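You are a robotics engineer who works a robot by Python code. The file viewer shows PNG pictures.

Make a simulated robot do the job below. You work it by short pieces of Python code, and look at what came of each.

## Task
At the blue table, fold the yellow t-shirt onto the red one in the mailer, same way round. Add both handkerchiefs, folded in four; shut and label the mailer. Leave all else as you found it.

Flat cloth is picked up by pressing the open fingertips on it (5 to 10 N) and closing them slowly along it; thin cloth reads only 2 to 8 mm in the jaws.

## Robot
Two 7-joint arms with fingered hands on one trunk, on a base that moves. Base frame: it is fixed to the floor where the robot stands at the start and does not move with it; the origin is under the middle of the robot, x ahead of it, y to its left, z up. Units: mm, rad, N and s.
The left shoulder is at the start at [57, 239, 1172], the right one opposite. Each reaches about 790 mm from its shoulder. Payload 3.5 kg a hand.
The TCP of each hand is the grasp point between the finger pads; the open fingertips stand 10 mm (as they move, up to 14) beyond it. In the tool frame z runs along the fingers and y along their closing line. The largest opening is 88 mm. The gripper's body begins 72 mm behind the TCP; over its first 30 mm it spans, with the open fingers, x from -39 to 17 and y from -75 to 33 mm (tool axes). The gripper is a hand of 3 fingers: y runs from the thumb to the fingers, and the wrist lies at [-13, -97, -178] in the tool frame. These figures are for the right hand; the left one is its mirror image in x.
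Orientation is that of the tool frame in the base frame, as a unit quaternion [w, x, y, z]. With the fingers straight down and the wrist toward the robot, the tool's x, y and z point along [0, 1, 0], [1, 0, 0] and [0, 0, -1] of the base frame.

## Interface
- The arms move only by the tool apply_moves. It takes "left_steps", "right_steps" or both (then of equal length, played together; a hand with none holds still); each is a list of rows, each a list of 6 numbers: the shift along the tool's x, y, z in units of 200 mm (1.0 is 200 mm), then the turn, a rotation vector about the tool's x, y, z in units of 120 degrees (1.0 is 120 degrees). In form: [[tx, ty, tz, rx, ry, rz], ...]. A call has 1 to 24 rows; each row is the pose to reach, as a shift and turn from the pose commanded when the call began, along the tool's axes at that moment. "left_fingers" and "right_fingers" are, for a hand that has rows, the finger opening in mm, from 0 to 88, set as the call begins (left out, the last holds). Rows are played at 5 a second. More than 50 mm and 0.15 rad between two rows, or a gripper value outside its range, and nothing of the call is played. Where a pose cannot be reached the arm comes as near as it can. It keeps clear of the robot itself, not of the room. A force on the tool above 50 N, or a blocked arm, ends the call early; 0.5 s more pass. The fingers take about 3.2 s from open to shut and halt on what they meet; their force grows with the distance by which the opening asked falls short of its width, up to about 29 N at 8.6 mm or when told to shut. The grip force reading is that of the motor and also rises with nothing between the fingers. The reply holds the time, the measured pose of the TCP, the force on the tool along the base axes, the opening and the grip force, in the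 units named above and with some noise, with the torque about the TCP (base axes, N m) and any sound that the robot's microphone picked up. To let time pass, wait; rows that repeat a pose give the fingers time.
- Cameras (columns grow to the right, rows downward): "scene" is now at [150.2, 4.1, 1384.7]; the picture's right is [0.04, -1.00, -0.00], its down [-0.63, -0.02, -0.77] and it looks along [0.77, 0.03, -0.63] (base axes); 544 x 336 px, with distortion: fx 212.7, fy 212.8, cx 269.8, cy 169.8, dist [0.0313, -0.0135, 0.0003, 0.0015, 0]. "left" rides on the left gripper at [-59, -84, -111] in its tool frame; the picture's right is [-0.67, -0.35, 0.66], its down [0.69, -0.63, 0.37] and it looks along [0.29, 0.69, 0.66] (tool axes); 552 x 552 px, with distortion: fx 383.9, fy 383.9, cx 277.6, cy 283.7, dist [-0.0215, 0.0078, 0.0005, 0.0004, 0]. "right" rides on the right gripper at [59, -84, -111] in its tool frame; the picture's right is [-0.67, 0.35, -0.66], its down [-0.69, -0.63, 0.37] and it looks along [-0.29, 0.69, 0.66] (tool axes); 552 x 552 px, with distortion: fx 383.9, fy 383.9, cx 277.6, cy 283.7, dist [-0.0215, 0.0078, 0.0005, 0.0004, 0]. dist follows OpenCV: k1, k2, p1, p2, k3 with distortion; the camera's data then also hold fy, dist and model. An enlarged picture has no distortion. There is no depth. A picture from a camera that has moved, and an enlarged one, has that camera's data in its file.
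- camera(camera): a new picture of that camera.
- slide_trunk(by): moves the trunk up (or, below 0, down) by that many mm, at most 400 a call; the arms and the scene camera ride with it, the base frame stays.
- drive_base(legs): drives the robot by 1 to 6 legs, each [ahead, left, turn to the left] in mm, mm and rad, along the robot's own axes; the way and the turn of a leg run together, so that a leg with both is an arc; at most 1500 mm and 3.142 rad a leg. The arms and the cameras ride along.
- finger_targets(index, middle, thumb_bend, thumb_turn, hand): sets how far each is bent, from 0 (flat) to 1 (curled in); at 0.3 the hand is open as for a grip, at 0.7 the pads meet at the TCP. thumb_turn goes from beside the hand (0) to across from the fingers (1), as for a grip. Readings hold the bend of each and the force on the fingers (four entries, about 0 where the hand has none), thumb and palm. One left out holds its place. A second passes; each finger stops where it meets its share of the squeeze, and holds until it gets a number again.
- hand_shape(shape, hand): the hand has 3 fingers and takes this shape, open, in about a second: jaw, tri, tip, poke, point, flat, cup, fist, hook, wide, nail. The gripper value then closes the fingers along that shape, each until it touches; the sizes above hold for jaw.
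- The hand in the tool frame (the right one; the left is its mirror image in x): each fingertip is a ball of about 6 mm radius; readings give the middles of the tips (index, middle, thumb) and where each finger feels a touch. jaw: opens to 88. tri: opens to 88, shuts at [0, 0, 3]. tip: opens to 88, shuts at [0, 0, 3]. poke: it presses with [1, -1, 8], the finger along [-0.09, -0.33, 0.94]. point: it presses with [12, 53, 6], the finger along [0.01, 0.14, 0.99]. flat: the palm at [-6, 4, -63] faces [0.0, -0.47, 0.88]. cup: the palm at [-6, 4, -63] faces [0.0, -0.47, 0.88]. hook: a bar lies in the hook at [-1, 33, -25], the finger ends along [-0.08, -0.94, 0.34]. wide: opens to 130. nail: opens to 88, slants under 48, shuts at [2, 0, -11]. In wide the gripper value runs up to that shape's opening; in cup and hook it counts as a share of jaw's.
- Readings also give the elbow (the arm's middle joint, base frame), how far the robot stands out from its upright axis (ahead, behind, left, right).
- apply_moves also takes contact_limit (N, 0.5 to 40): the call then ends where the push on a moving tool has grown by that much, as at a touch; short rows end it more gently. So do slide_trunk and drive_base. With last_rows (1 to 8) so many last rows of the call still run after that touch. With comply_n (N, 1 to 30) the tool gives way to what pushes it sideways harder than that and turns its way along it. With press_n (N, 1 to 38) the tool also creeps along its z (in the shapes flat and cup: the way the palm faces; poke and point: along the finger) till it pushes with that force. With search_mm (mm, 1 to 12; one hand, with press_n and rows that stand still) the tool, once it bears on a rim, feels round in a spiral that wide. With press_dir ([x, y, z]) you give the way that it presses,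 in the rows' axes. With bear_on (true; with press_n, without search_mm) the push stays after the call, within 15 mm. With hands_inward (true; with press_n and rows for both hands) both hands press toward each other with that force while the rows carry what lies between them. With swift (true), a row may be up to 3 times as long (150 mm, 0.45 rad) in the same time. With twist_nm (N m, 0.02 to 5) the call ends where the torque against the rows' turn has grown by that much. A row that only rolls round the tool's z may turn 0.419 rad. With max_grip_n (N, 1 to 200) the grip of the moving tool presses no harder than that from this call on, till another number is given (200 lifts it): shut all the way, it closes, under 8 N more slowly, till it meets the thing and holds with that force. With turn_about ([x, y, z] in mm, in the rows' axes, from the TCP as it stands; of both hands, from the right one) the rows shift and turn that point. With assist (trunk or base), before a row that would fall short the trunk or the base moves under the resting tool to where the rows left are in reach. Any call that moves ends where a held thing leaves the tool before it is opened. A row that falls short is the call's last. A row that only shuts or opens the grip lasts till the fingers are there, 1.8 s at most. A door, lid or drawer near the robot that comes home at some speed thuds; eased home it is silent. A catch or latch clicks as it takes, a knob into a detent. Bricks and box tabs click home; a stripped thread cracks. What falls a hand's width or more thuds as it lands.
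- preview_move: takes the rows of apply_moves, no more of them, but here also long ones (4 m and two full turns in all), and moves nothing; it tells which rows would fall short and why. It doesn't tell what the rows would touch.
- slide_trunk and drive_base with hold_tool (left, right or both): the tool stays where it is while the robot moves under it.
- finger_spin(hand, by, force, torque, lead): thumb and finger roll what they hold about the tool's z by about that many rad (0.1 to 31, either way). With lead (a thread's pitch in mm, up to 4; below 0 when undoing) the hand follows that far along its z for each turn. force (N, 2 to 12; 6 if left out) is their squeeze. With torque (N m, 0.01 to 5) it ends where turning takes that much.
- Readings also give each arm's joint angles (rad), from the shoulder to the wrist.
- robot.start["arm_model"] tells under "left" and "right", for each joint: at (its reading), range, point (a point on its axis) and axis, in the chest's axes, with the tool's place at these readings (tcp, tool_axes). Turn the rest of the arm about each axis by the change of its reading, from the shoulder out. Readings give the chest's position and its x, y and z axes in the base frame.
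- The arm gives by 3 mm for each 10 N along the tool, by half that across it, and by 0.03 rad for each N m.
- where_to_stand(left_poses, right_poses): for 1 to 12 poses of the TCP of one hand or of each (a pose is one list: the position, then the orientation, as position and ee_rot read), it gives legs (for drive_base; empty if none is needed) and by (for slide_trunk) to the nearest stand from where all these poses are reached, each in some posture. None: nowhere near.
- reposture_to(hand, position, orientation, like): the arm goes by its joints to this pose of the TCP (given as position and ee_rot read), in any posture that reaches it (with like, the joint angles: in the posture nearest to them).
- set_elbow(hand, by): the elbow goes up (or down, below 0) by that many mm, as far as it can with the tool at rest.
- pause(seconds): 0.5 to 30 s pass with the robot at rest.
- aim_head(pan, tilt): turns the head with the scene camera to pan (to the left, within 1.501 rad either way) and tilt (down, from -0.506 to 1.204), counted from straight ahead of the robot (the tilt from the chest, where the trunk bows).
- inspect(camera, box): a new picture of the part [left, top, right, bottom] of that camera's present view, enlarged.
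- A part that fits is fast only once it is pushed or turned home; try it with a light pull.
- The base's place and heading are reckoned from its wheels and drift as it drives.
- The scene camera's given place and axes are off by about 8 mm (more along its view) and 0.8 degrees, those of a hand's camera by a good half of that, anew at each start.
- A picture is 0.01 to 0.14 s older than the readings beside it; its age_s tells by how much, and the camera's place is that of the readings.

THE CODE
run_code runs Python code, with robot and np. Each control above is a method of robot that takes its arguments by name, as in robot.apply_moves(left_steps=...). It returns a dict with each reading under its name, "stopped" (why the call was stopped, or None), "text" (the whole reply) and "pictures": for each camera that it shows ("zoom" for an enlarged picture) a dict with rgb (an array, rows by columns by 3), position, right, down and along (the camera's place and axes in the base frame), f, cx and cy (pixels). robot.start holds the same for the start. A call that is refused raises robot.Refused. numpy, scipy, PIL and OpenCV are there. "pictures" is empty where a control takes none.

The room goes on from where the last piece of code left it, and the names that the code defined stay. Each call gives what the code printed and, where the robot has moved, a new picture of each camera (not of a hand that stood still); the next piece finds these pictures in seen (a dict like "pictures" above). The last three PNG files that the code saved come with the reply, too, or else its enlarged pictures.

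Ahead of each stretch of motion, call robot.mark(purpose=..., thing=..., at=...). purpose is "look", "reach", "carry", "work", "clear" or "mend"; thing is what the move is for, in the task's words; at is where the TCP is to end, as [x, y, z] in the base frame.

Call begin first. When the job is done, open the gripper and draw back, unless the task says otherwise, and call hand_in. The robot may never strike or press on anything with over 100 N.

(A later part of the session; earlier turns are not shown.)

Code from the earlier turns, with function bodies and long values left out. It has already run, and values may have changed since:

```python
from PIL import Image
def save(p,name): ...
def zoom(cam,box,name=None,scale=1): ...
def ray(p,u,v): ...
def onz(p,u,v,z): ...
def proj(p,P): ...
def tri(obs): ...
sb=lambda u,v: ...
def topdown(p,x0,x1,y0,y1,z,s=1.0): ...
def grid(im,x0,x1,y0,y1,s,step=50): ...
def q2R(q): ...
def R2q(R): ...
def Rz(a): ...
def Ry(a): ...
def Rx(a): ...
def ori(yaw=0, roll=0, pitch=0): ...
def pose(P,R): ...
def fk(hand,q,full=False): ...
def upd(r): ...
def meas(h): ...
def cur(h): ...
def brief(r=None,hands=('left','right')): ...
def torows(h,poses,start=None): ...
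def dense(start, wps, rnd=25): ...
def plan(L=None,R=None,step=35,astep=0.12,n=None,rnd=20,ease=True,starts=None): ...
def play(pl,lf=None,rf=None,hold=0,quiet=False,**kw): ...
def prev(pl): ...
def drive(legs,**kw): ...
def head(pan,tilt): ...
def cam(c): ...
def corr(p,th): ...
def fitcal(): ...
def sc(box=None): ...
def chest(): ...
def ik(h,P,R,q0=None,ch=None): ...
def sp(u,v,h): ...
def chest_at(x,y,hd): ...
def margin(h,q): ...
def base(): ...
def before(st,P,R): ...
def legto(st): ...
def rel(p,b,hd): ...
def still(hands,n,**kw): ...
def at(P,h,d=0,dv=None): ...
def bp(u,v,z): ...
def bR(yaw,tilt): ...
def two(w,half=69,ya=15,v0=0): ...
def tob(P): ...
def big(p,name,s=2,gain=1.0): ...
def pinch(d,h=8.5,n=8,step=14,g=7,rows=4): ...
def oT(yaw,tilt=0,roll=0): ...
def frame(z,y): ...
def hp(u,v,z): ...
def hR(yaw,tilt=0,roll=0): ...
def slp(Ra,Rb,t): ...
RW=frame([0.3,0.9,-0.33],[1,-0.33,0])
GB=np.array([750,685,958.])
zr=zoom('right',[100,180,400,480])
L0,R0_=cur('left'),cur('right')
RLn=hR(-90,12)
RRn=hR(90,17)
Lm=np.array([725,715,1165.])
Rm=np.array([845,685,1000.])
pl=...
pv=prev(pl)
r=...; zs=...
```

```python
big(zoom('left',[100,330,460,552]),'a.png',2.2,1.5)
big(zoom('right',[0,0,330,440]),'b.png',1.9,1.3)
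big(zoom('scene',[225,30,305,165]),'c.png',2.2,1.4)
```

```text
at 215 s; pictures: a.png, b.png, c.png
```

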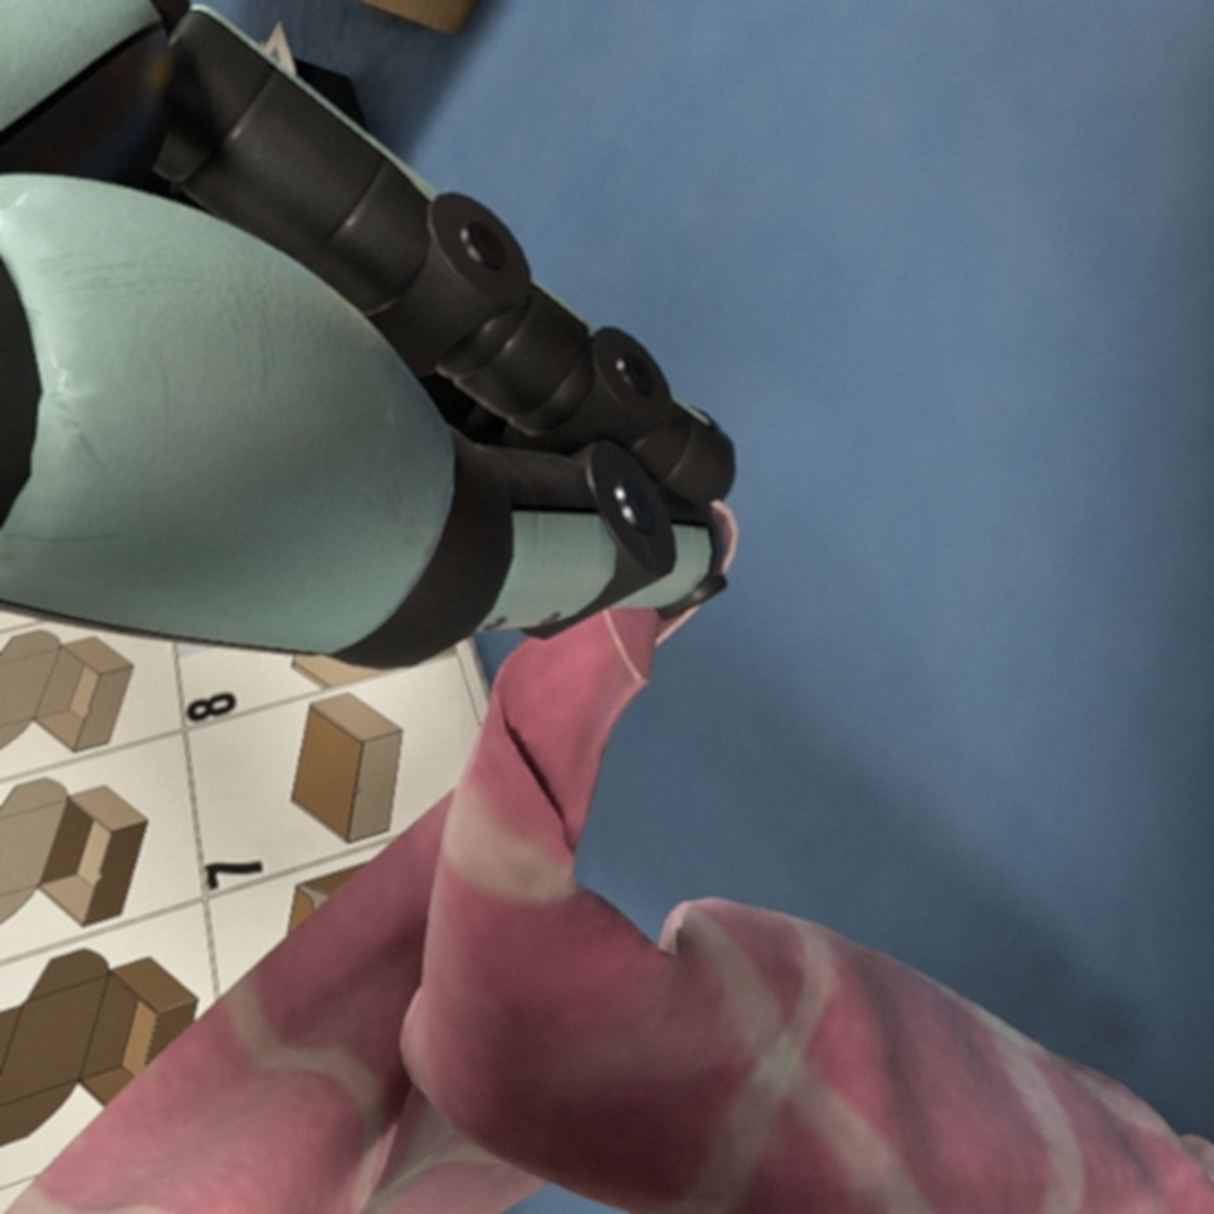

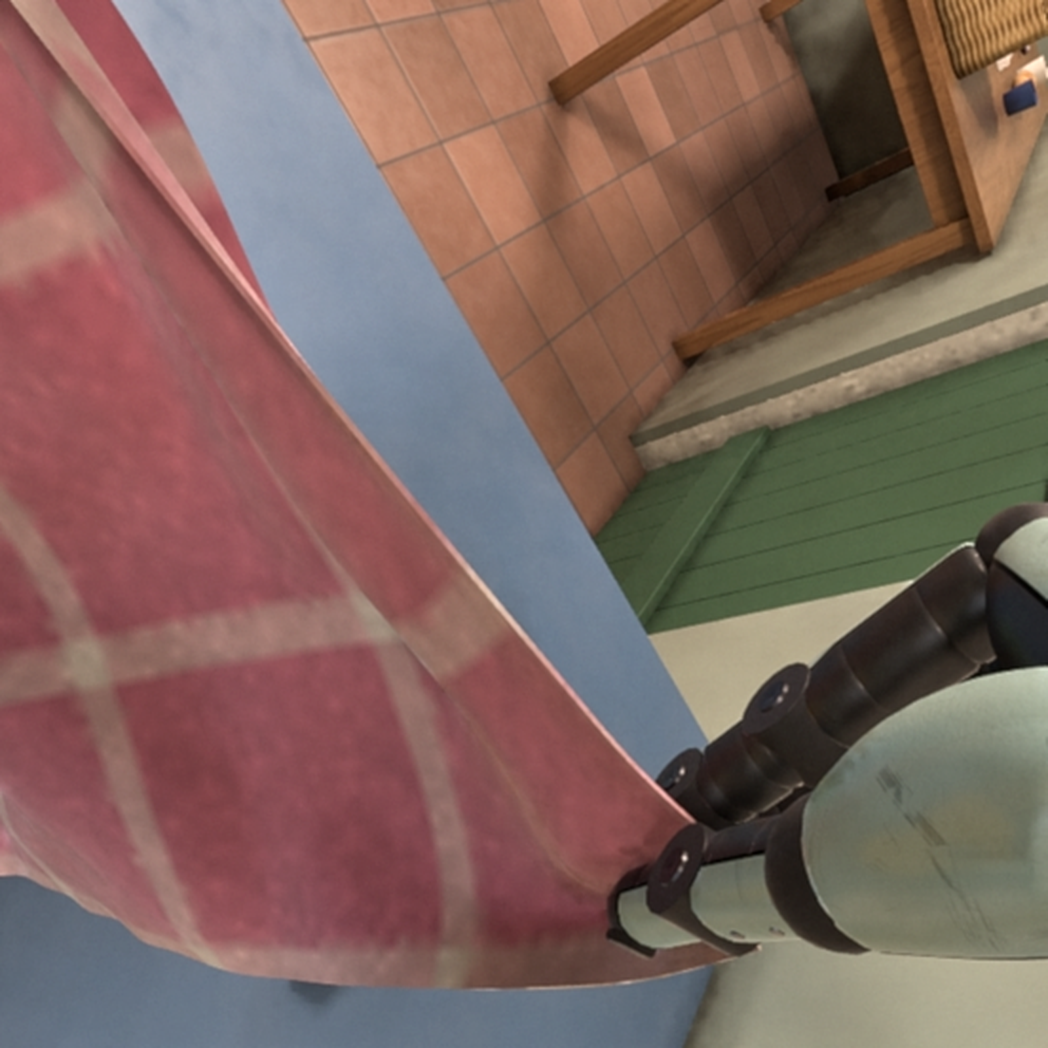

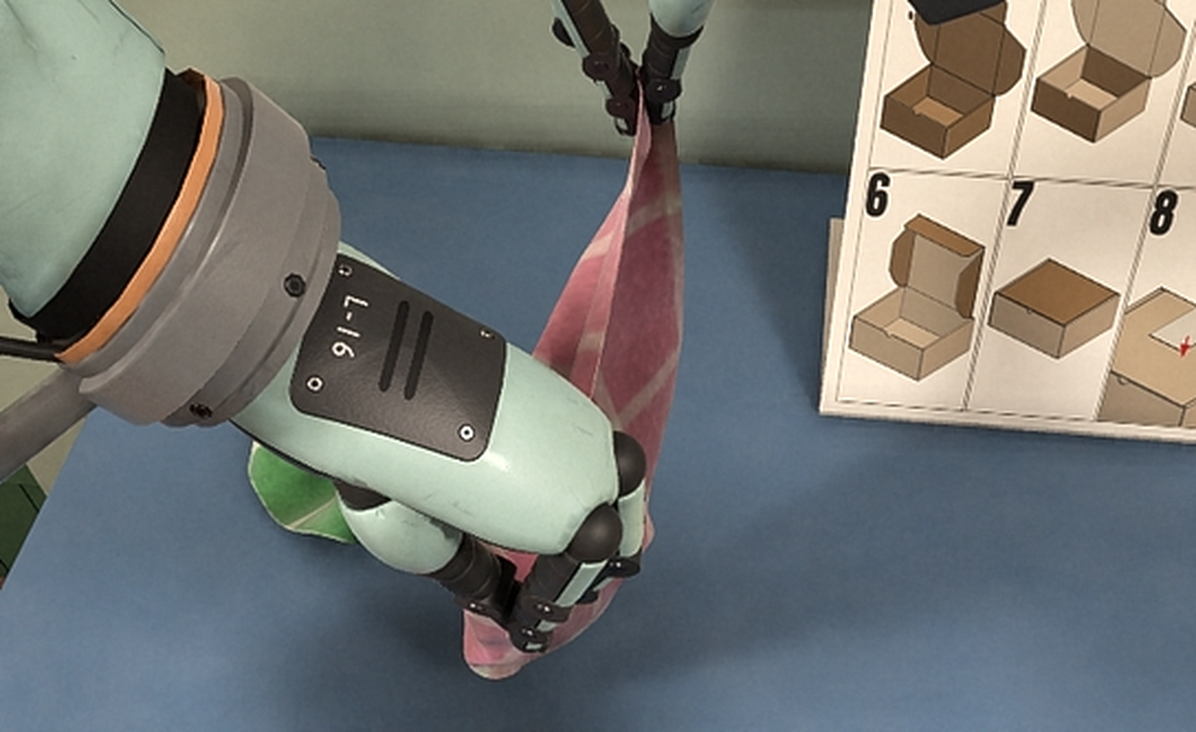

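```python
robot.mark(purpose='mend',thing='pink handkerchief',at=list(hp(115,-215,880)))
wf=[(70,1052),(45,1020),(-65,940),(-165,895),(-215,882)]; wn=[(70,1030),(50,995),(-55,922),(-150,885),(-195,875)]
RLn2=hR(-90,5)
pl=plan(L=[(hp(-117,v,z),RLn2) for v,z in wn],R=[(hp(117,v,z),RRn) for v,z in wf],step=17,rnd=15)
pv=prev(pl)
if 'every row' in pv['text']:
    r=play(pl)
    zs=sc([220,90,400,250]); big(zs,'b.png',2.2,1.4)
```

```text
preview: every row is in reach
left fingertips at the last pose, as now bent (base frame): [[650.0, 478.0, 873.0], [665.0, 475.0, 873.0], [657.0, 483.0, 874.0]]
right fingertips at the last pose, as now bent (base frame): [[883.0, 437.0, 878.0], [898.0, 433.0, 881.0], [889.0, 427.0, 880.0]]
t 221.2 stopped: None base [348.7, 702.7, -0.11]
  left [655.5, 477.2, 876.4] F [0.9, -1.0, -0.6] gap 0.0 grip 7.6 elbow [654.0, 853.0, 982.0] ff [0.0, 0.0, 0.1, 0.1, 0.1, 0.0]
  right [886.4, 431.7, 882.6] F [1.3, 0.6, 1.1] gap 0.0 grip 7.8 elbow [623.0, 282.0, 1247.0] ff [0.2, 0.0, 0.0, 0.0, 0.1, 0.0]
  > left joints allow a turn about the tool's z of: [1.396, -0.873]
  > right joints allow a turn about the tool's z of: [2.618, -4.189]
at 221 s; pictures: scene, right, left, b.png
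```

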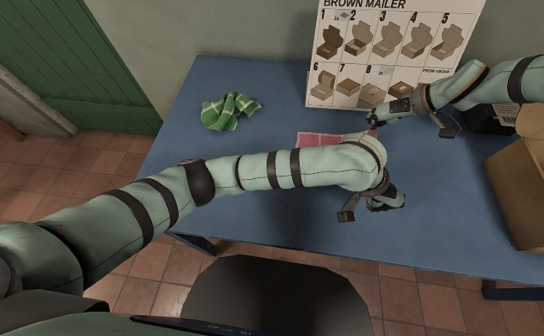

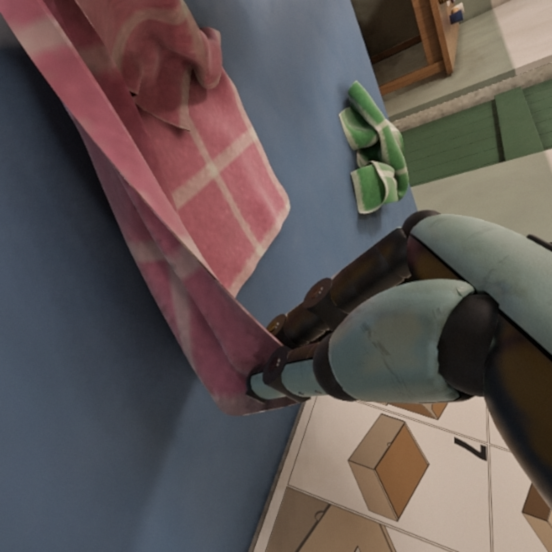

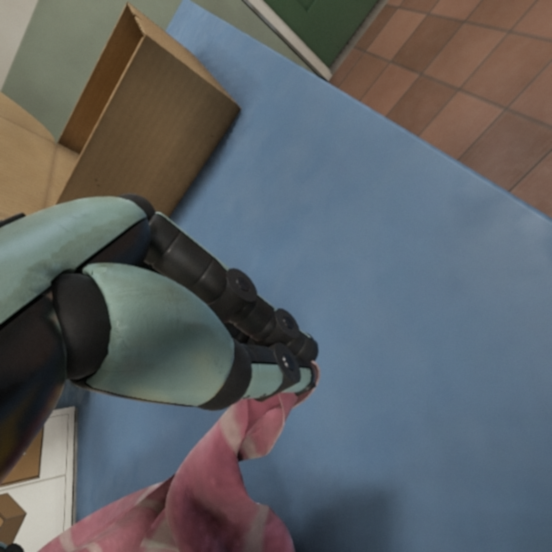

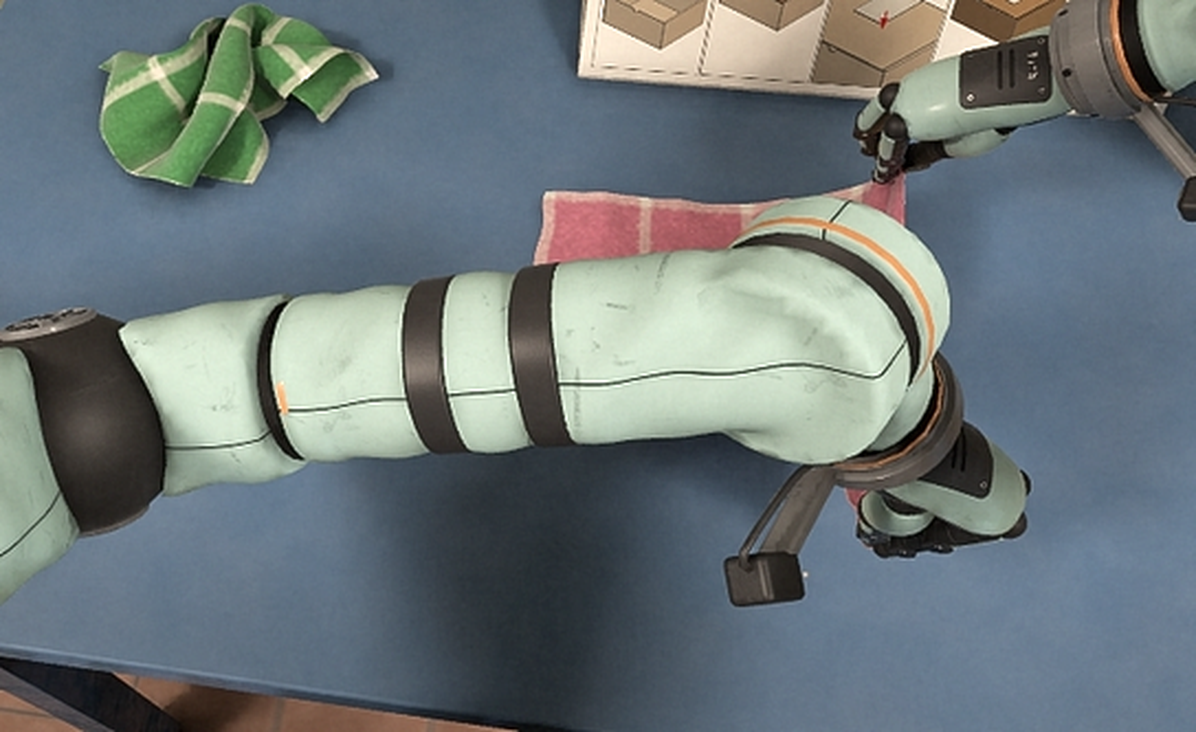

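```python
robot.mark(purpose='mend',thing='pink handkerchief',at=[760,800,900])
P,R=cur('left')
r=play({'left':[(P,R)]*3},lf=20,max_grip_n=20,quiet=True)
pl=plan(L=[(P+np.array([-5,20,45]),R),(np.array([700,680,930.]),hR(-70)),(np.array([770,790,900.]),hR(-50))],step=32,rnd=25)
pv=prev(pl); r=play(pl,lf=40)
zs=sc([270,110,400,220]); big(zs,'b.png',2.2,1.4)
```

```text
preview: every row is in reach
left fingertips at the last pose, as now bent (base frame): [[775.0, 775.0, 897.0], [787.0, 783.0, 896.0], [760.0, 805.0, 898.0]]
t 226.1 stopped: None base [348.7, 702.7, -0.11]
  left [770.1, 791.0, 899.9] F [0.9, -1.0, 0.3] gap 39.2 grip 0.1 elbow [601.0, 1133.0, 1015.0] ff [0.0, 0.0, 0.0, 0.0, 0.0, 0.0]
  > left joints allow a turn about the tool's z of: [4.712, -1.222]
at 226 s; pictures: scene, left, b.png
```

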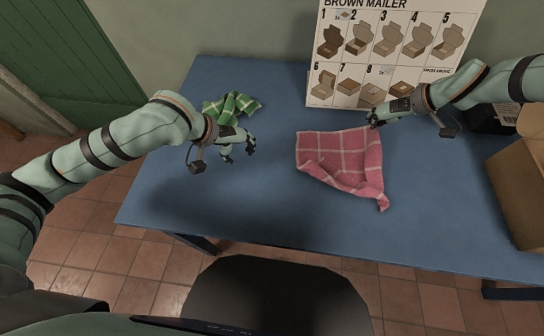

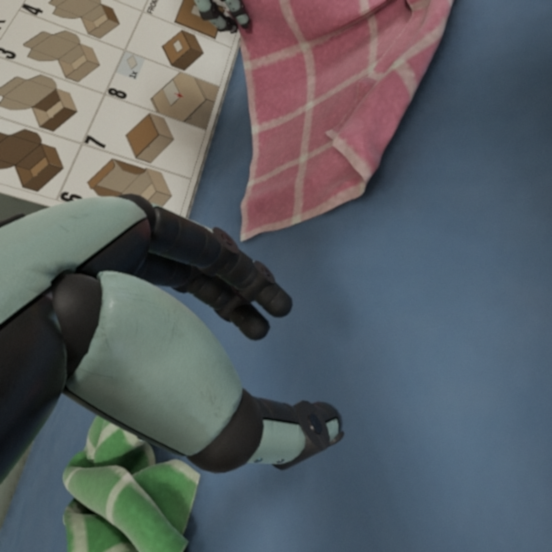

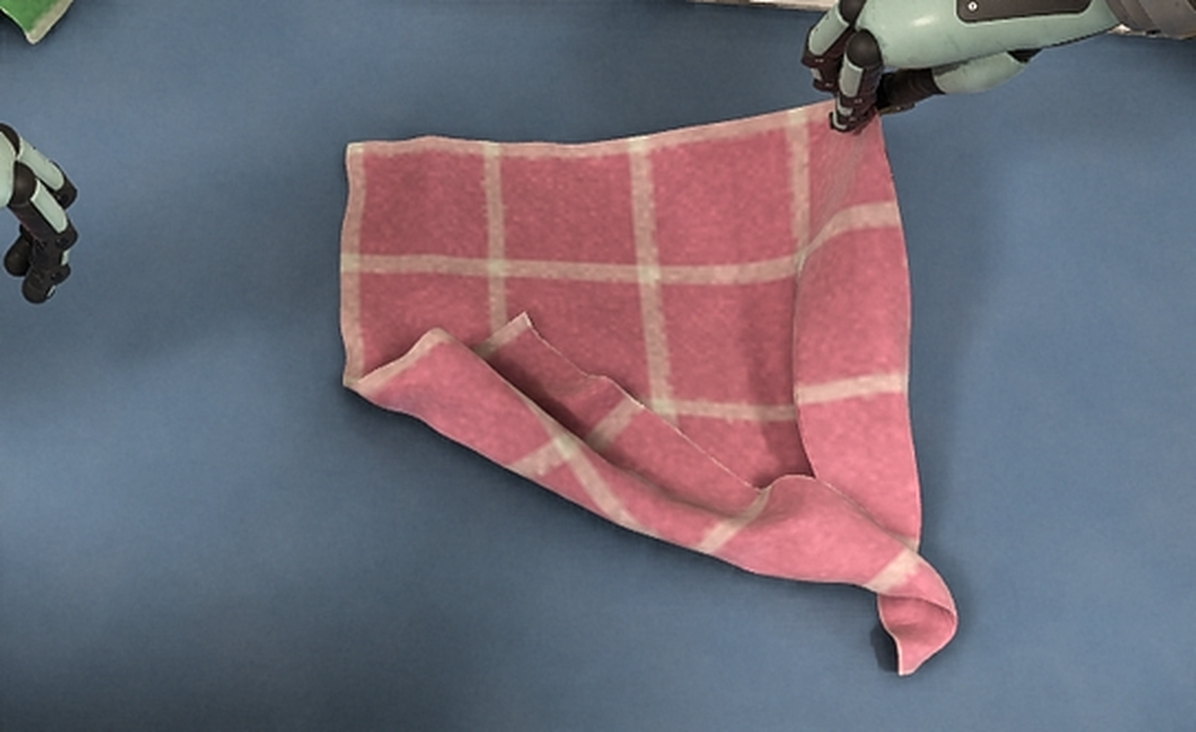

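```python
k=2.2
A_=onz(zs,348/k,144/k,802); print(A_,onz(seen['left'],241,241,802),onz(zs,492/k,143/k,802),onz(zs,341/k,263/k,802))
PA=np.array([A_[0]-26,A_[1]-19,0]); RA=ori(12)
robot.mark(purpose='reach',thing='pink handkerchief',at=list(at(PA,9)))
pl=plan(L=[(at(PA,70)+np.array([-15,25,0]),RA),(at(PA,36),RA)],step=25,rnd=15); pv=prev(pl)
if 'every row' in pv['text']:
    r=play(pl,lf=38)
    zl=zoom('left',[200,220,500,520]); big(zl,'a.png',1.4,1.3)
```

```text
[929.2 630.4 802. ] [929. 634. 802.] [931.1 560.  802. ] [858.5 635.9 802. ]
preview: every row is in reach
left fingertips at the last pose, as now bent (base frame): [[930.0, 613.0, 835.0], [926.0, 627.0, 834.0], [878.0, 607.0, 836.0]]
t 229.9 stopped: None base [348.7, 702.7, -0.11]
  left [902.5, 612.2, 838.4] F [0.4, -0.6, -0.7] gap 38.3 grip 0.0 elbow [670.0, 862.0, 996.0] ff [0.0, 0.0, 0.0, 0.0, 0.0, 0.0]
  > left joints allow a turn about the tool's z of: [2.094, -0.698]
at 230 s; pictures: scene, left, a.png
```

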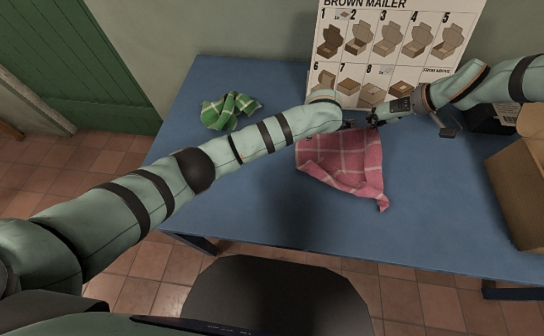

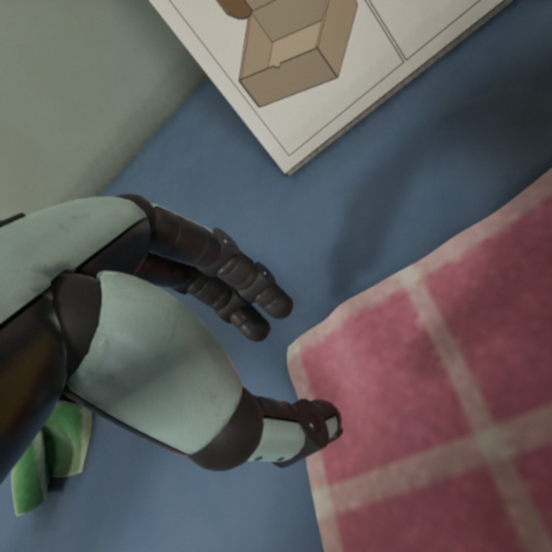

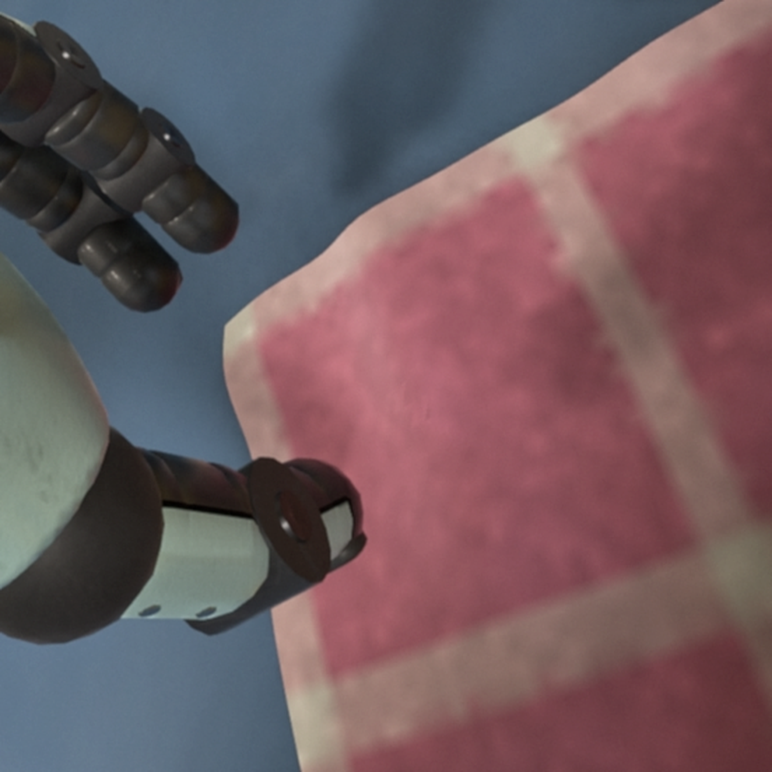

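```python
PA=np.array([901,612.5,0.])
r=pinch({'left':(PA,RA)},h=8.5,n=8.5,g=10)
zl=zoom('left',[200,220,500,520]); big(zl,'a.png',1.4,1.3)
```

```text
left [900.8, 612.7, 810.2] [0.4, -0.1, 7.1] [[-5.0, 25.4, 2.9], [9.0, 25.4, 3.1], [0.3, -26.7, 2.6]]
t 234.9 stopped: None base [348.7, 702.7, -0.11]
  left [900.5, 612.2, 810.8] F [0.1, -1.8, 7.8] gap 0.0 grip 9.8 elbow [665.0, 860.0, 991.0] ff [0.0, 0.0, 0.1, 0.0, 0.3, 0.0]
  > left joints allow a turn about the tool's z of: [2.094, -0.698]
   left_touch [None, None, [0.8, -10.7, 10.3]]
left [[-2.2, 3.8, 2.9], [8.6, 1.0, 3.2], [1.3, -7.7, 3.2]] [0.7, 0.71, 0.7, 1.0]
at 235 s; pictures: scene, left, a.png
```

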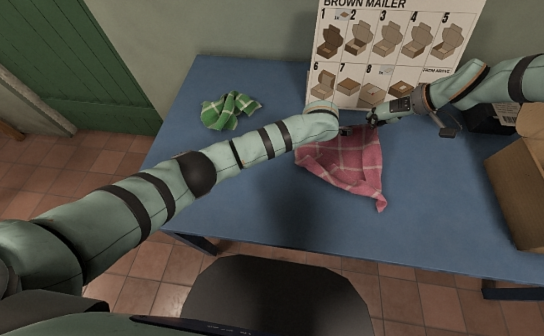

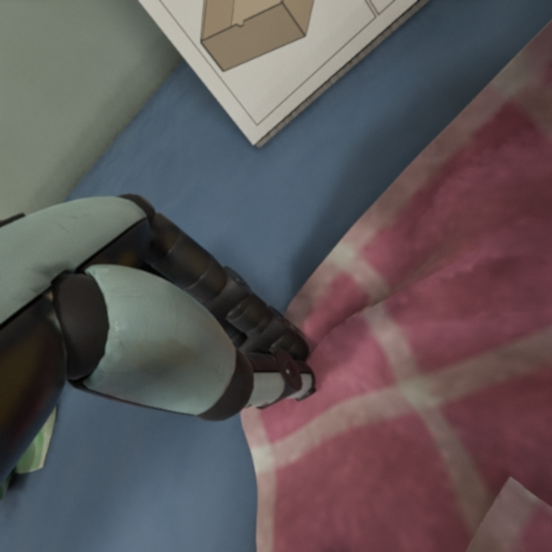

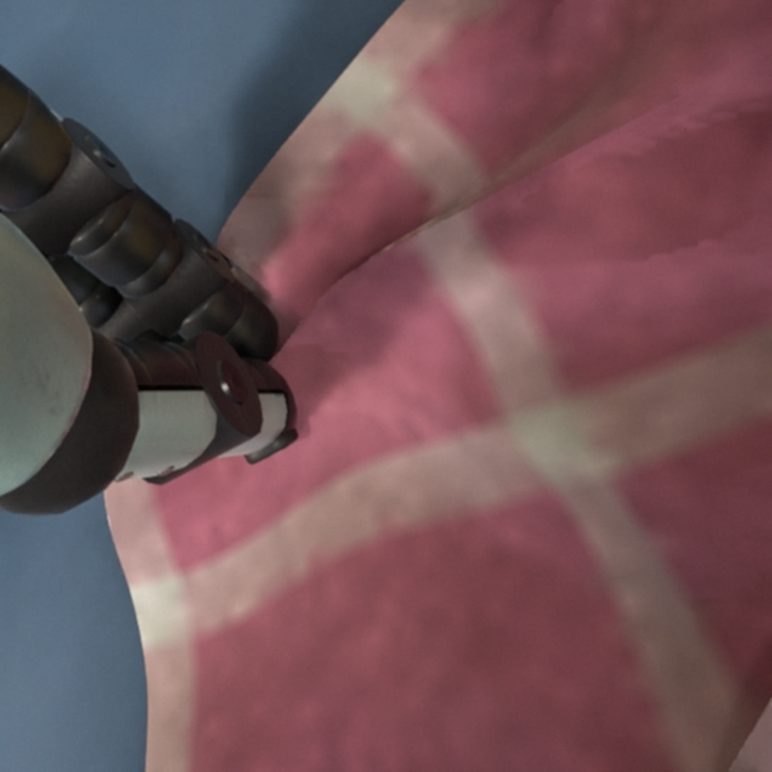

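```python
r=play(plan(L=[(at(PA,45),RA)],step=14)); print(r['left_fingertips'])
zl=zoom('left',[200,220,500,520]); big(zl,'a.png',1.4,1.3)
```

```text
t 236.2 stopped: None base [348.7, 702.7, -0.11]
  left [900.8, 613.2, 842.7] F [0.3, -1.0, -0.9] gap 0.0 grip 9.7 elbow [667.0, 860.0, 994.0] ff [0.0, 0.0, 0.0, 0.0, 0.0, 0.0]
  > left joints allow a turn about the tool's z of: [2.094, -0.698]
[[-2.2, 3.8, 2.9], [8.6, 1.0, 3.2], [1.3, -7.7, 3.2]]
at 236 s; pictures: scene, left, a.png
```

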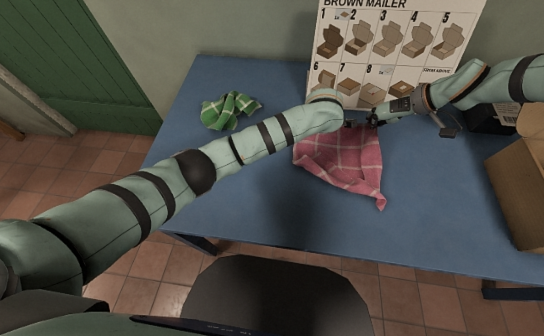

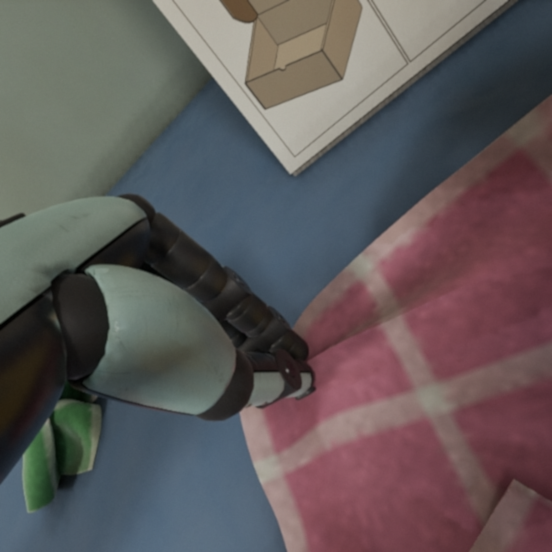

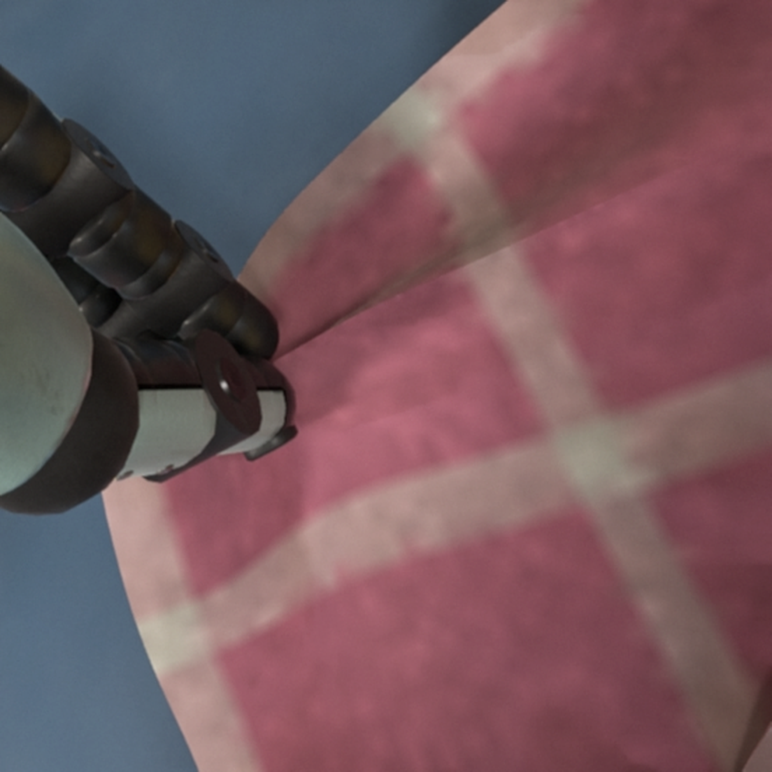

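```python
HO=np.array([785,658,0.]); RLo=hR(-90,12); RRo=hR(90,8)
robot.mark(purpose='work',thing='pink handkerchief',at=list(hp(110,-110,1062)))
wl=[(np.array([870,635,945.]),oT(0,5)),(np.array([880,600,1050.]),slp(oT(0,5),RLo,.5)),(hp(110,-110,1062),RLo)]
wr=[(np.array([845,425,975.]),cur('right')[1]),(np.array([735,440,1075.]),RRo),(hp(-110,-110,1080),RRo)]
pl=plan(L=wl,R=wr,step=20,astep=0.1,rnd=25)
print([round(float(np.linalg.norm(a[0]-b[0]))) for a,b in zip(pl['left'],pl['right'])])
pv=prev(pl)
if 'every row' in pv['text']:
    r=play(pl,hold=2); print(r['left_fingertips'],r['right_fingertips'])
    zs=sc([260,20,460,230]); big(zs,'b.png',2.2,1.4)
```

```text
[189, 194, 198, 203, 208, 210, 210, 207, 206, 205, 206, 208, 211, 213, 211, 206, 200, 196, 196, 197, 202, 209, 217, 221]
preview: every row is in reach
left fingertips at the last pose, as now bent (base frame): [[882.0, 535.0, 1059.0], [893.0, 536.0, 1061.0], [887.0, 545.0, 1060.0]]
right fingertips at the last pose, as now bent (base frame): [[660.0, 565.0, 1075.0], [675.0, 561.0, 1077.0], [666.0, 555.0, 1076.0]]
t 242.0 stopped: None base [348.7, 702.7, -0.11]
  left [882.7, 537.2, 1062.3] F [-3.7, 0.8, -1.0] gap 0.0 grip 10.0 elbow [731.0, 866.0, 1127.0] ff [0.0, 0.1, 0.0, 0.1, 0.0, 0.1]
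  right [664.4, 560.2, 1081.0] F [3.5, -0.1, 0.8] gap 0.0 grip 8.0 elbow [492.0, 247.0, 1376.0] ff [0.0, 0.1, 0.0, 0.0, 0.0, 0.1]
  > left joints allow a turn about the tool's z of: [0.698, -2.269]
  > right joints allow a turn about the tool's z of: [0.175, -4.014]
[[-3.8, -0.7, 2.5], [9.2, 2.3, 4.1], [0.9, -4.9, 3.2]] [[4.5, 4.0, 4.2], [-10.3, 1.6, 5.2], [-2.2, -5.0, 3.8]]
at 242 s; pictures: scene, right, left, b.png
```

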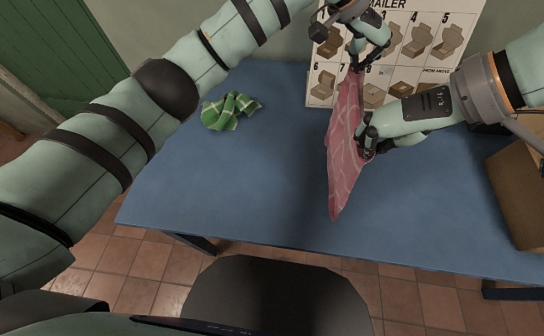

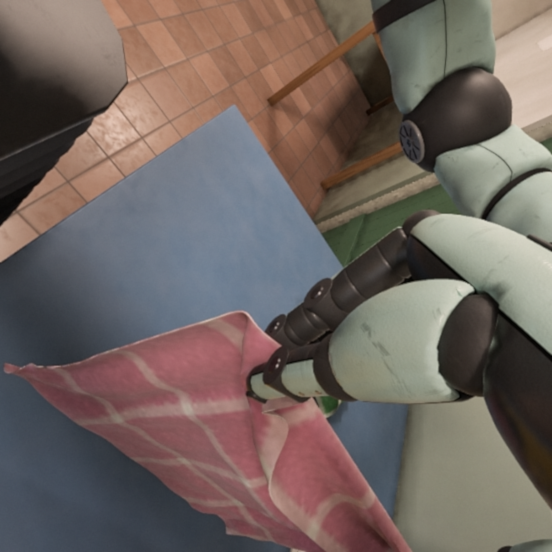

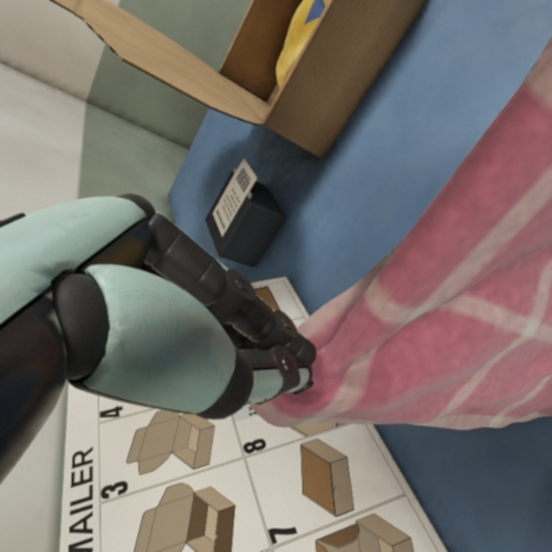

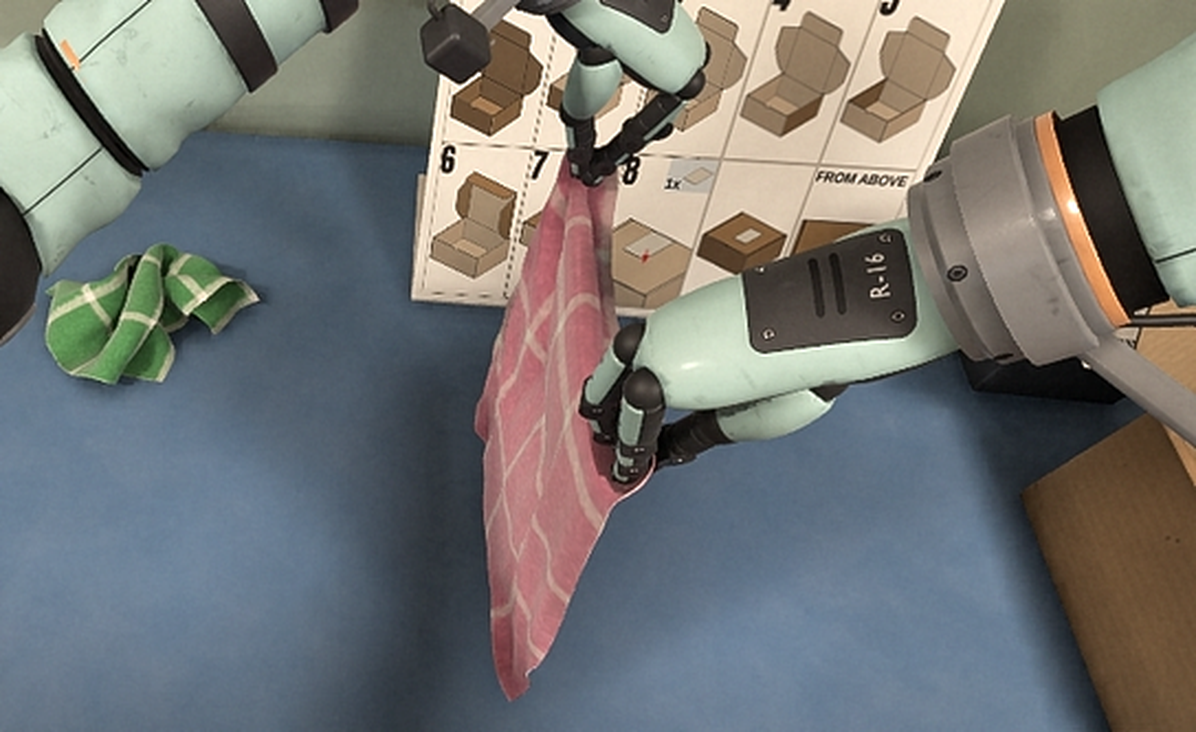

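```python
robot.mark(purpose='work',thing='pink handkerchief',at=list(hp(108,135,885)))
wf=[(-118,1036),(-98,1005),(-5,925),(85,893),(130,885)]; wn=[(-118,1056),(-93,1024),(5,943),(102,899),(148,889)]
pl=plan(L=[(hp(108,v,z),RLo) for v,z in wf],R=[(hp(-107,v,z),RRo) for v,z in wn],step=17,rnd=15)
pv=prev(pl)
if 'every row' in pv['text']:
    r=play(pl)
    zs=sc([200,90,380,250]); big(zs,'b.png',2.2,1.4)
    B=(600,960,480,860)
    Image.fromarray(grid(topdown(zs,*B,802,2.0),*B,2.0,50)).save('a.png')
```

```text
preview: every row is in reach
left fingertips at the last pose, as now bent (base frame): [[903.0, 778.0, 882.0], [916.0, 773.0, 883.0], [909.0, 781.0, 882.0]]
right fingertips at the last pose, as now bent (base frame): [[691.0, 821.0, 884.0], [704.0, 817.0, 885.0], [696.0, 811.0, 885.0]]
t 249.4 stopped: None base [348.7, 702.7, -0.11]
  left [906.2, 776.6, 884.9] F [-1.4, 0.3, -0.3] gap 0.0 grip 10.1 elbow [664.0, 1046.0, 1011.0] ff [0.0, 0.0, 0.0, 0.0, 0.0, 0.0]
  right [693.5, 816.6, 888.4] F [0.6, 0.8, 1.3] gap 0.0 grip 7.7 elbow [636.0, 442.0, 1008.0] ff [0.1, 0.0, 0.0, 0.1, 0.0, 0.0]
  > left joints allow a turn about the tool's z of: [3.491, -1.396]
  > right joints allow a turn about the tool's z of: [0.175, -1.92]
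at 249 s; pictures: scene, right, left, b.png, a.png
```

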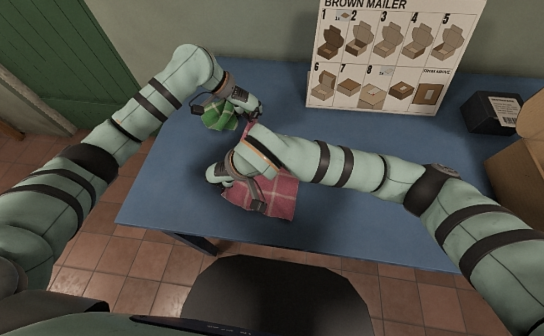

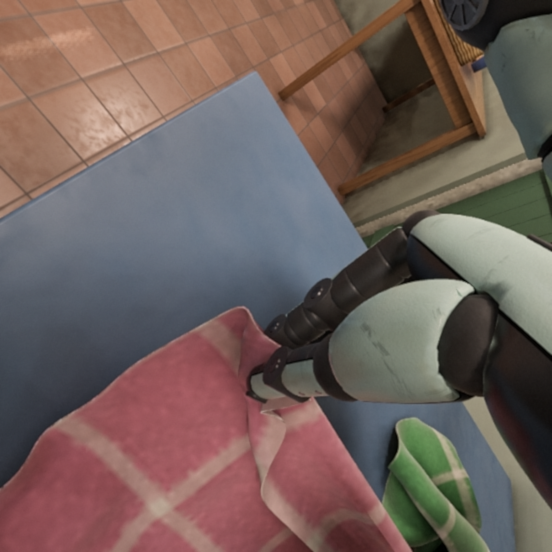

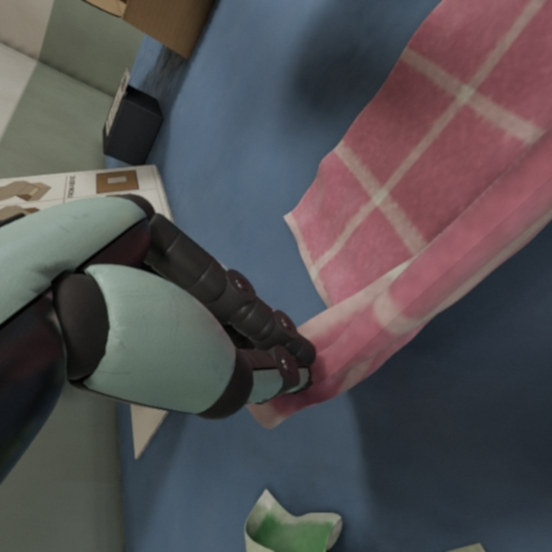

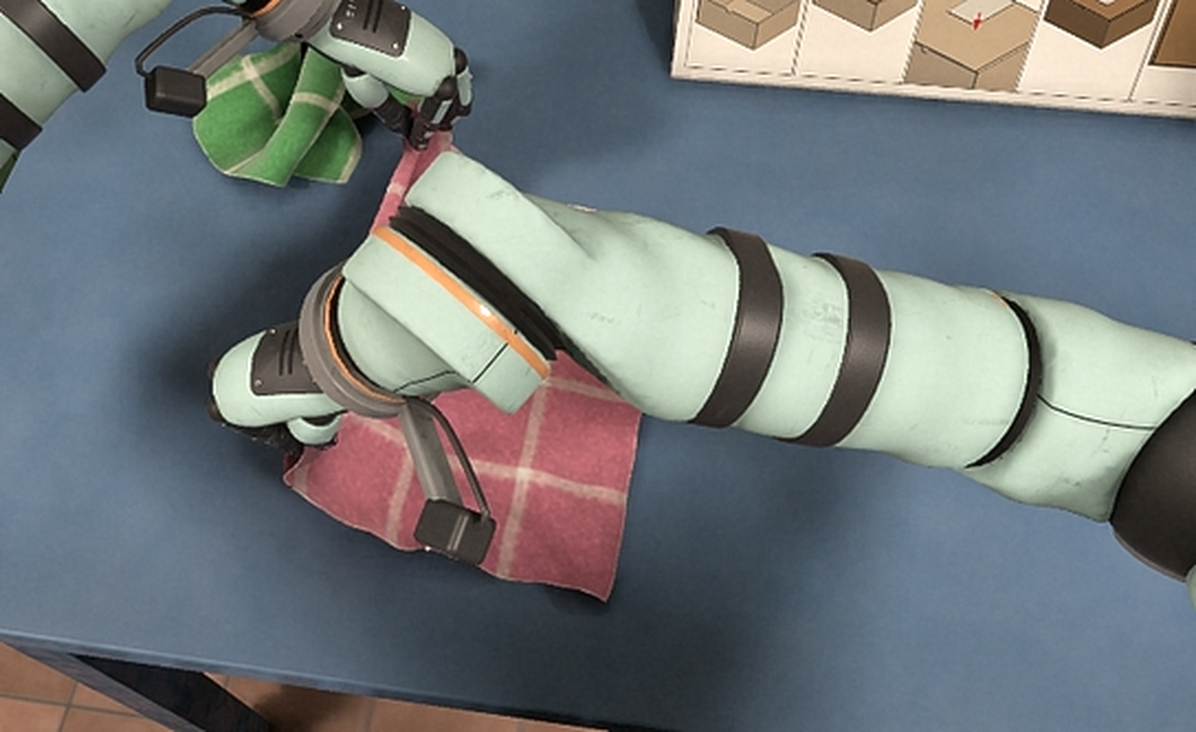

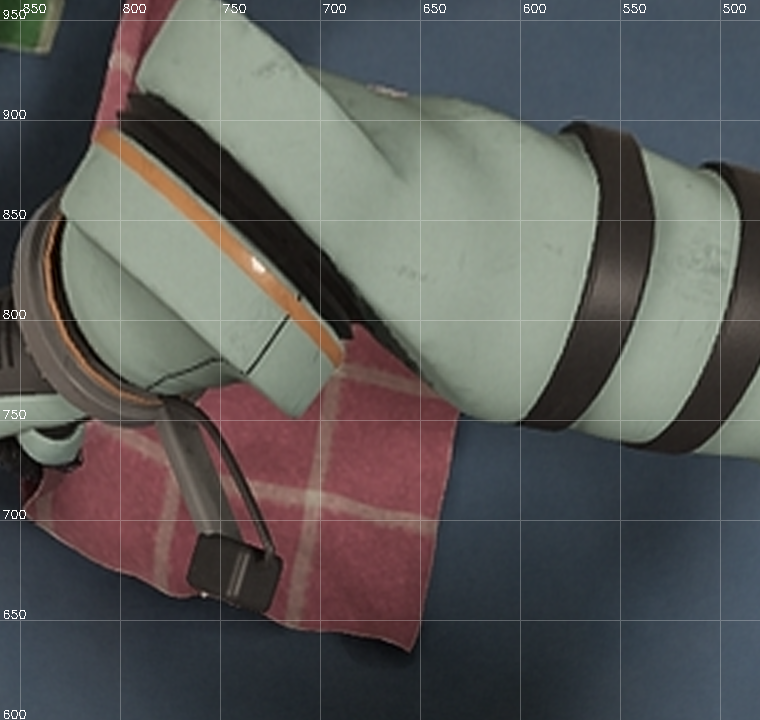

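```python
k=2.2
Cc=onz(zs,608/k,600/k,804); Bc=onz(seen['left'],284,217,802); print(Cc,Bc,np.linalg.norm(Bc-Cc),onz(seen['left'],337,145,802),onz(seen['left'],405,50,802),onz(zs,628/k,497/k,802),onz(zs,640/k,412/k,802))
print('stripe1',onz(seen['left'],378,199,802),onz(seen['left'],464,96,802),onz(zs,525/k,476/k,802),onz(zs,541/k,382/k,802))
```

```text
[634.3 653.8 804. ] [897.7 605.  802. ] 267.8517356029785 [828.5 619.  802. ] [756.4 631.6 802. ] [697.3 640.4 802. ] [754.1 631.1 802. ]
stripe1 [844.6 686.4 802. ] [774.6 698.8 802. ] [709.3 702.  802. ] [774.  693.1 802. ]
at 249 s; pictures: none, as the robot has not moved
```

```python
eu=(Bc-Cc); eu[2]=0; eu/=np.linalg.norm(eu); ev=np.cross([0,0,1],eu)
C0=np.array([Cc[0],Cc[1],0]); 
def cp(a,b,z): return C0+eu*a+ev*b+np.array([0,0,z])
ang=np.degrees(np.arctan2(eu[1],eu[0])); print(ang)
for h in ('left','right'): d=meas(h)[0]-C0; print(h,d@eu,d@ev)
HA=ang; RLo=hR(-90,12); RRo=hR(90,8)
robot.mark(purpose='work',thing='pink handkerchief',at=list(cp(242,40,821)))
wf=[(244,128,893),(243,75,860),(242,40,822)]; wn=[(29,130,888),(28,82,857),(27,46,822)]
pl=plan(L=[(cp(*w),RLo) for w in wf],R=[(cp(*w),RRo) for w in wn],step=14,rnd=14)
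pv=prev(pl)
if 'every row' in pv['text']:
    r=play(pl)
    zs=sc([220,100,380,250]); big(zs,'b.png',2.2,1.4)
```

```text
-10.493135891381355
left 244.9656031628442 170.27615656474126
right 28.537932988428757 170.87078491461753
preview: every row is in reach
left fingertips at the last pose, as now bent (base frame): [[877.0, 651.0, 819.0], [889.0, 645.0, 820.0], [883.0, 654.0, 821.0]]
right fingertips at the last pose, as now bent (base frame): [[666.0, 699.0, 817.0], [680.0, 694.0, 818.0], [671.0, 688.0, 818.0]]
t 253.2 stopped: None base [348.7, 702.7, -0.11]
  left [880.5, 649.0, 822.5] F [-1.8, -0.1, -0.6] gap 0.0 grip 10.5 elbow [669.0, 952.0, 982.0] ff [0.0, 0.0, 0.1, 0.1, 0.0, 0.1]
  right [669.2, 693.6, 821.4] F [1.4, -0.7, 1.0] gap 0.0 grip 7.3 elbow [565.0, 325.0, 975.0] ff [0.0, 0.1, 0.0, 0.0, 0.1, 0.0]
  > left joints allow a turn about the tool's z of: [1.222, -1.745]
  > right joints allow a turn about the tool's z of: [0.0, -3.316]
at 253 s; pictures: scene, right, left, b.png
```

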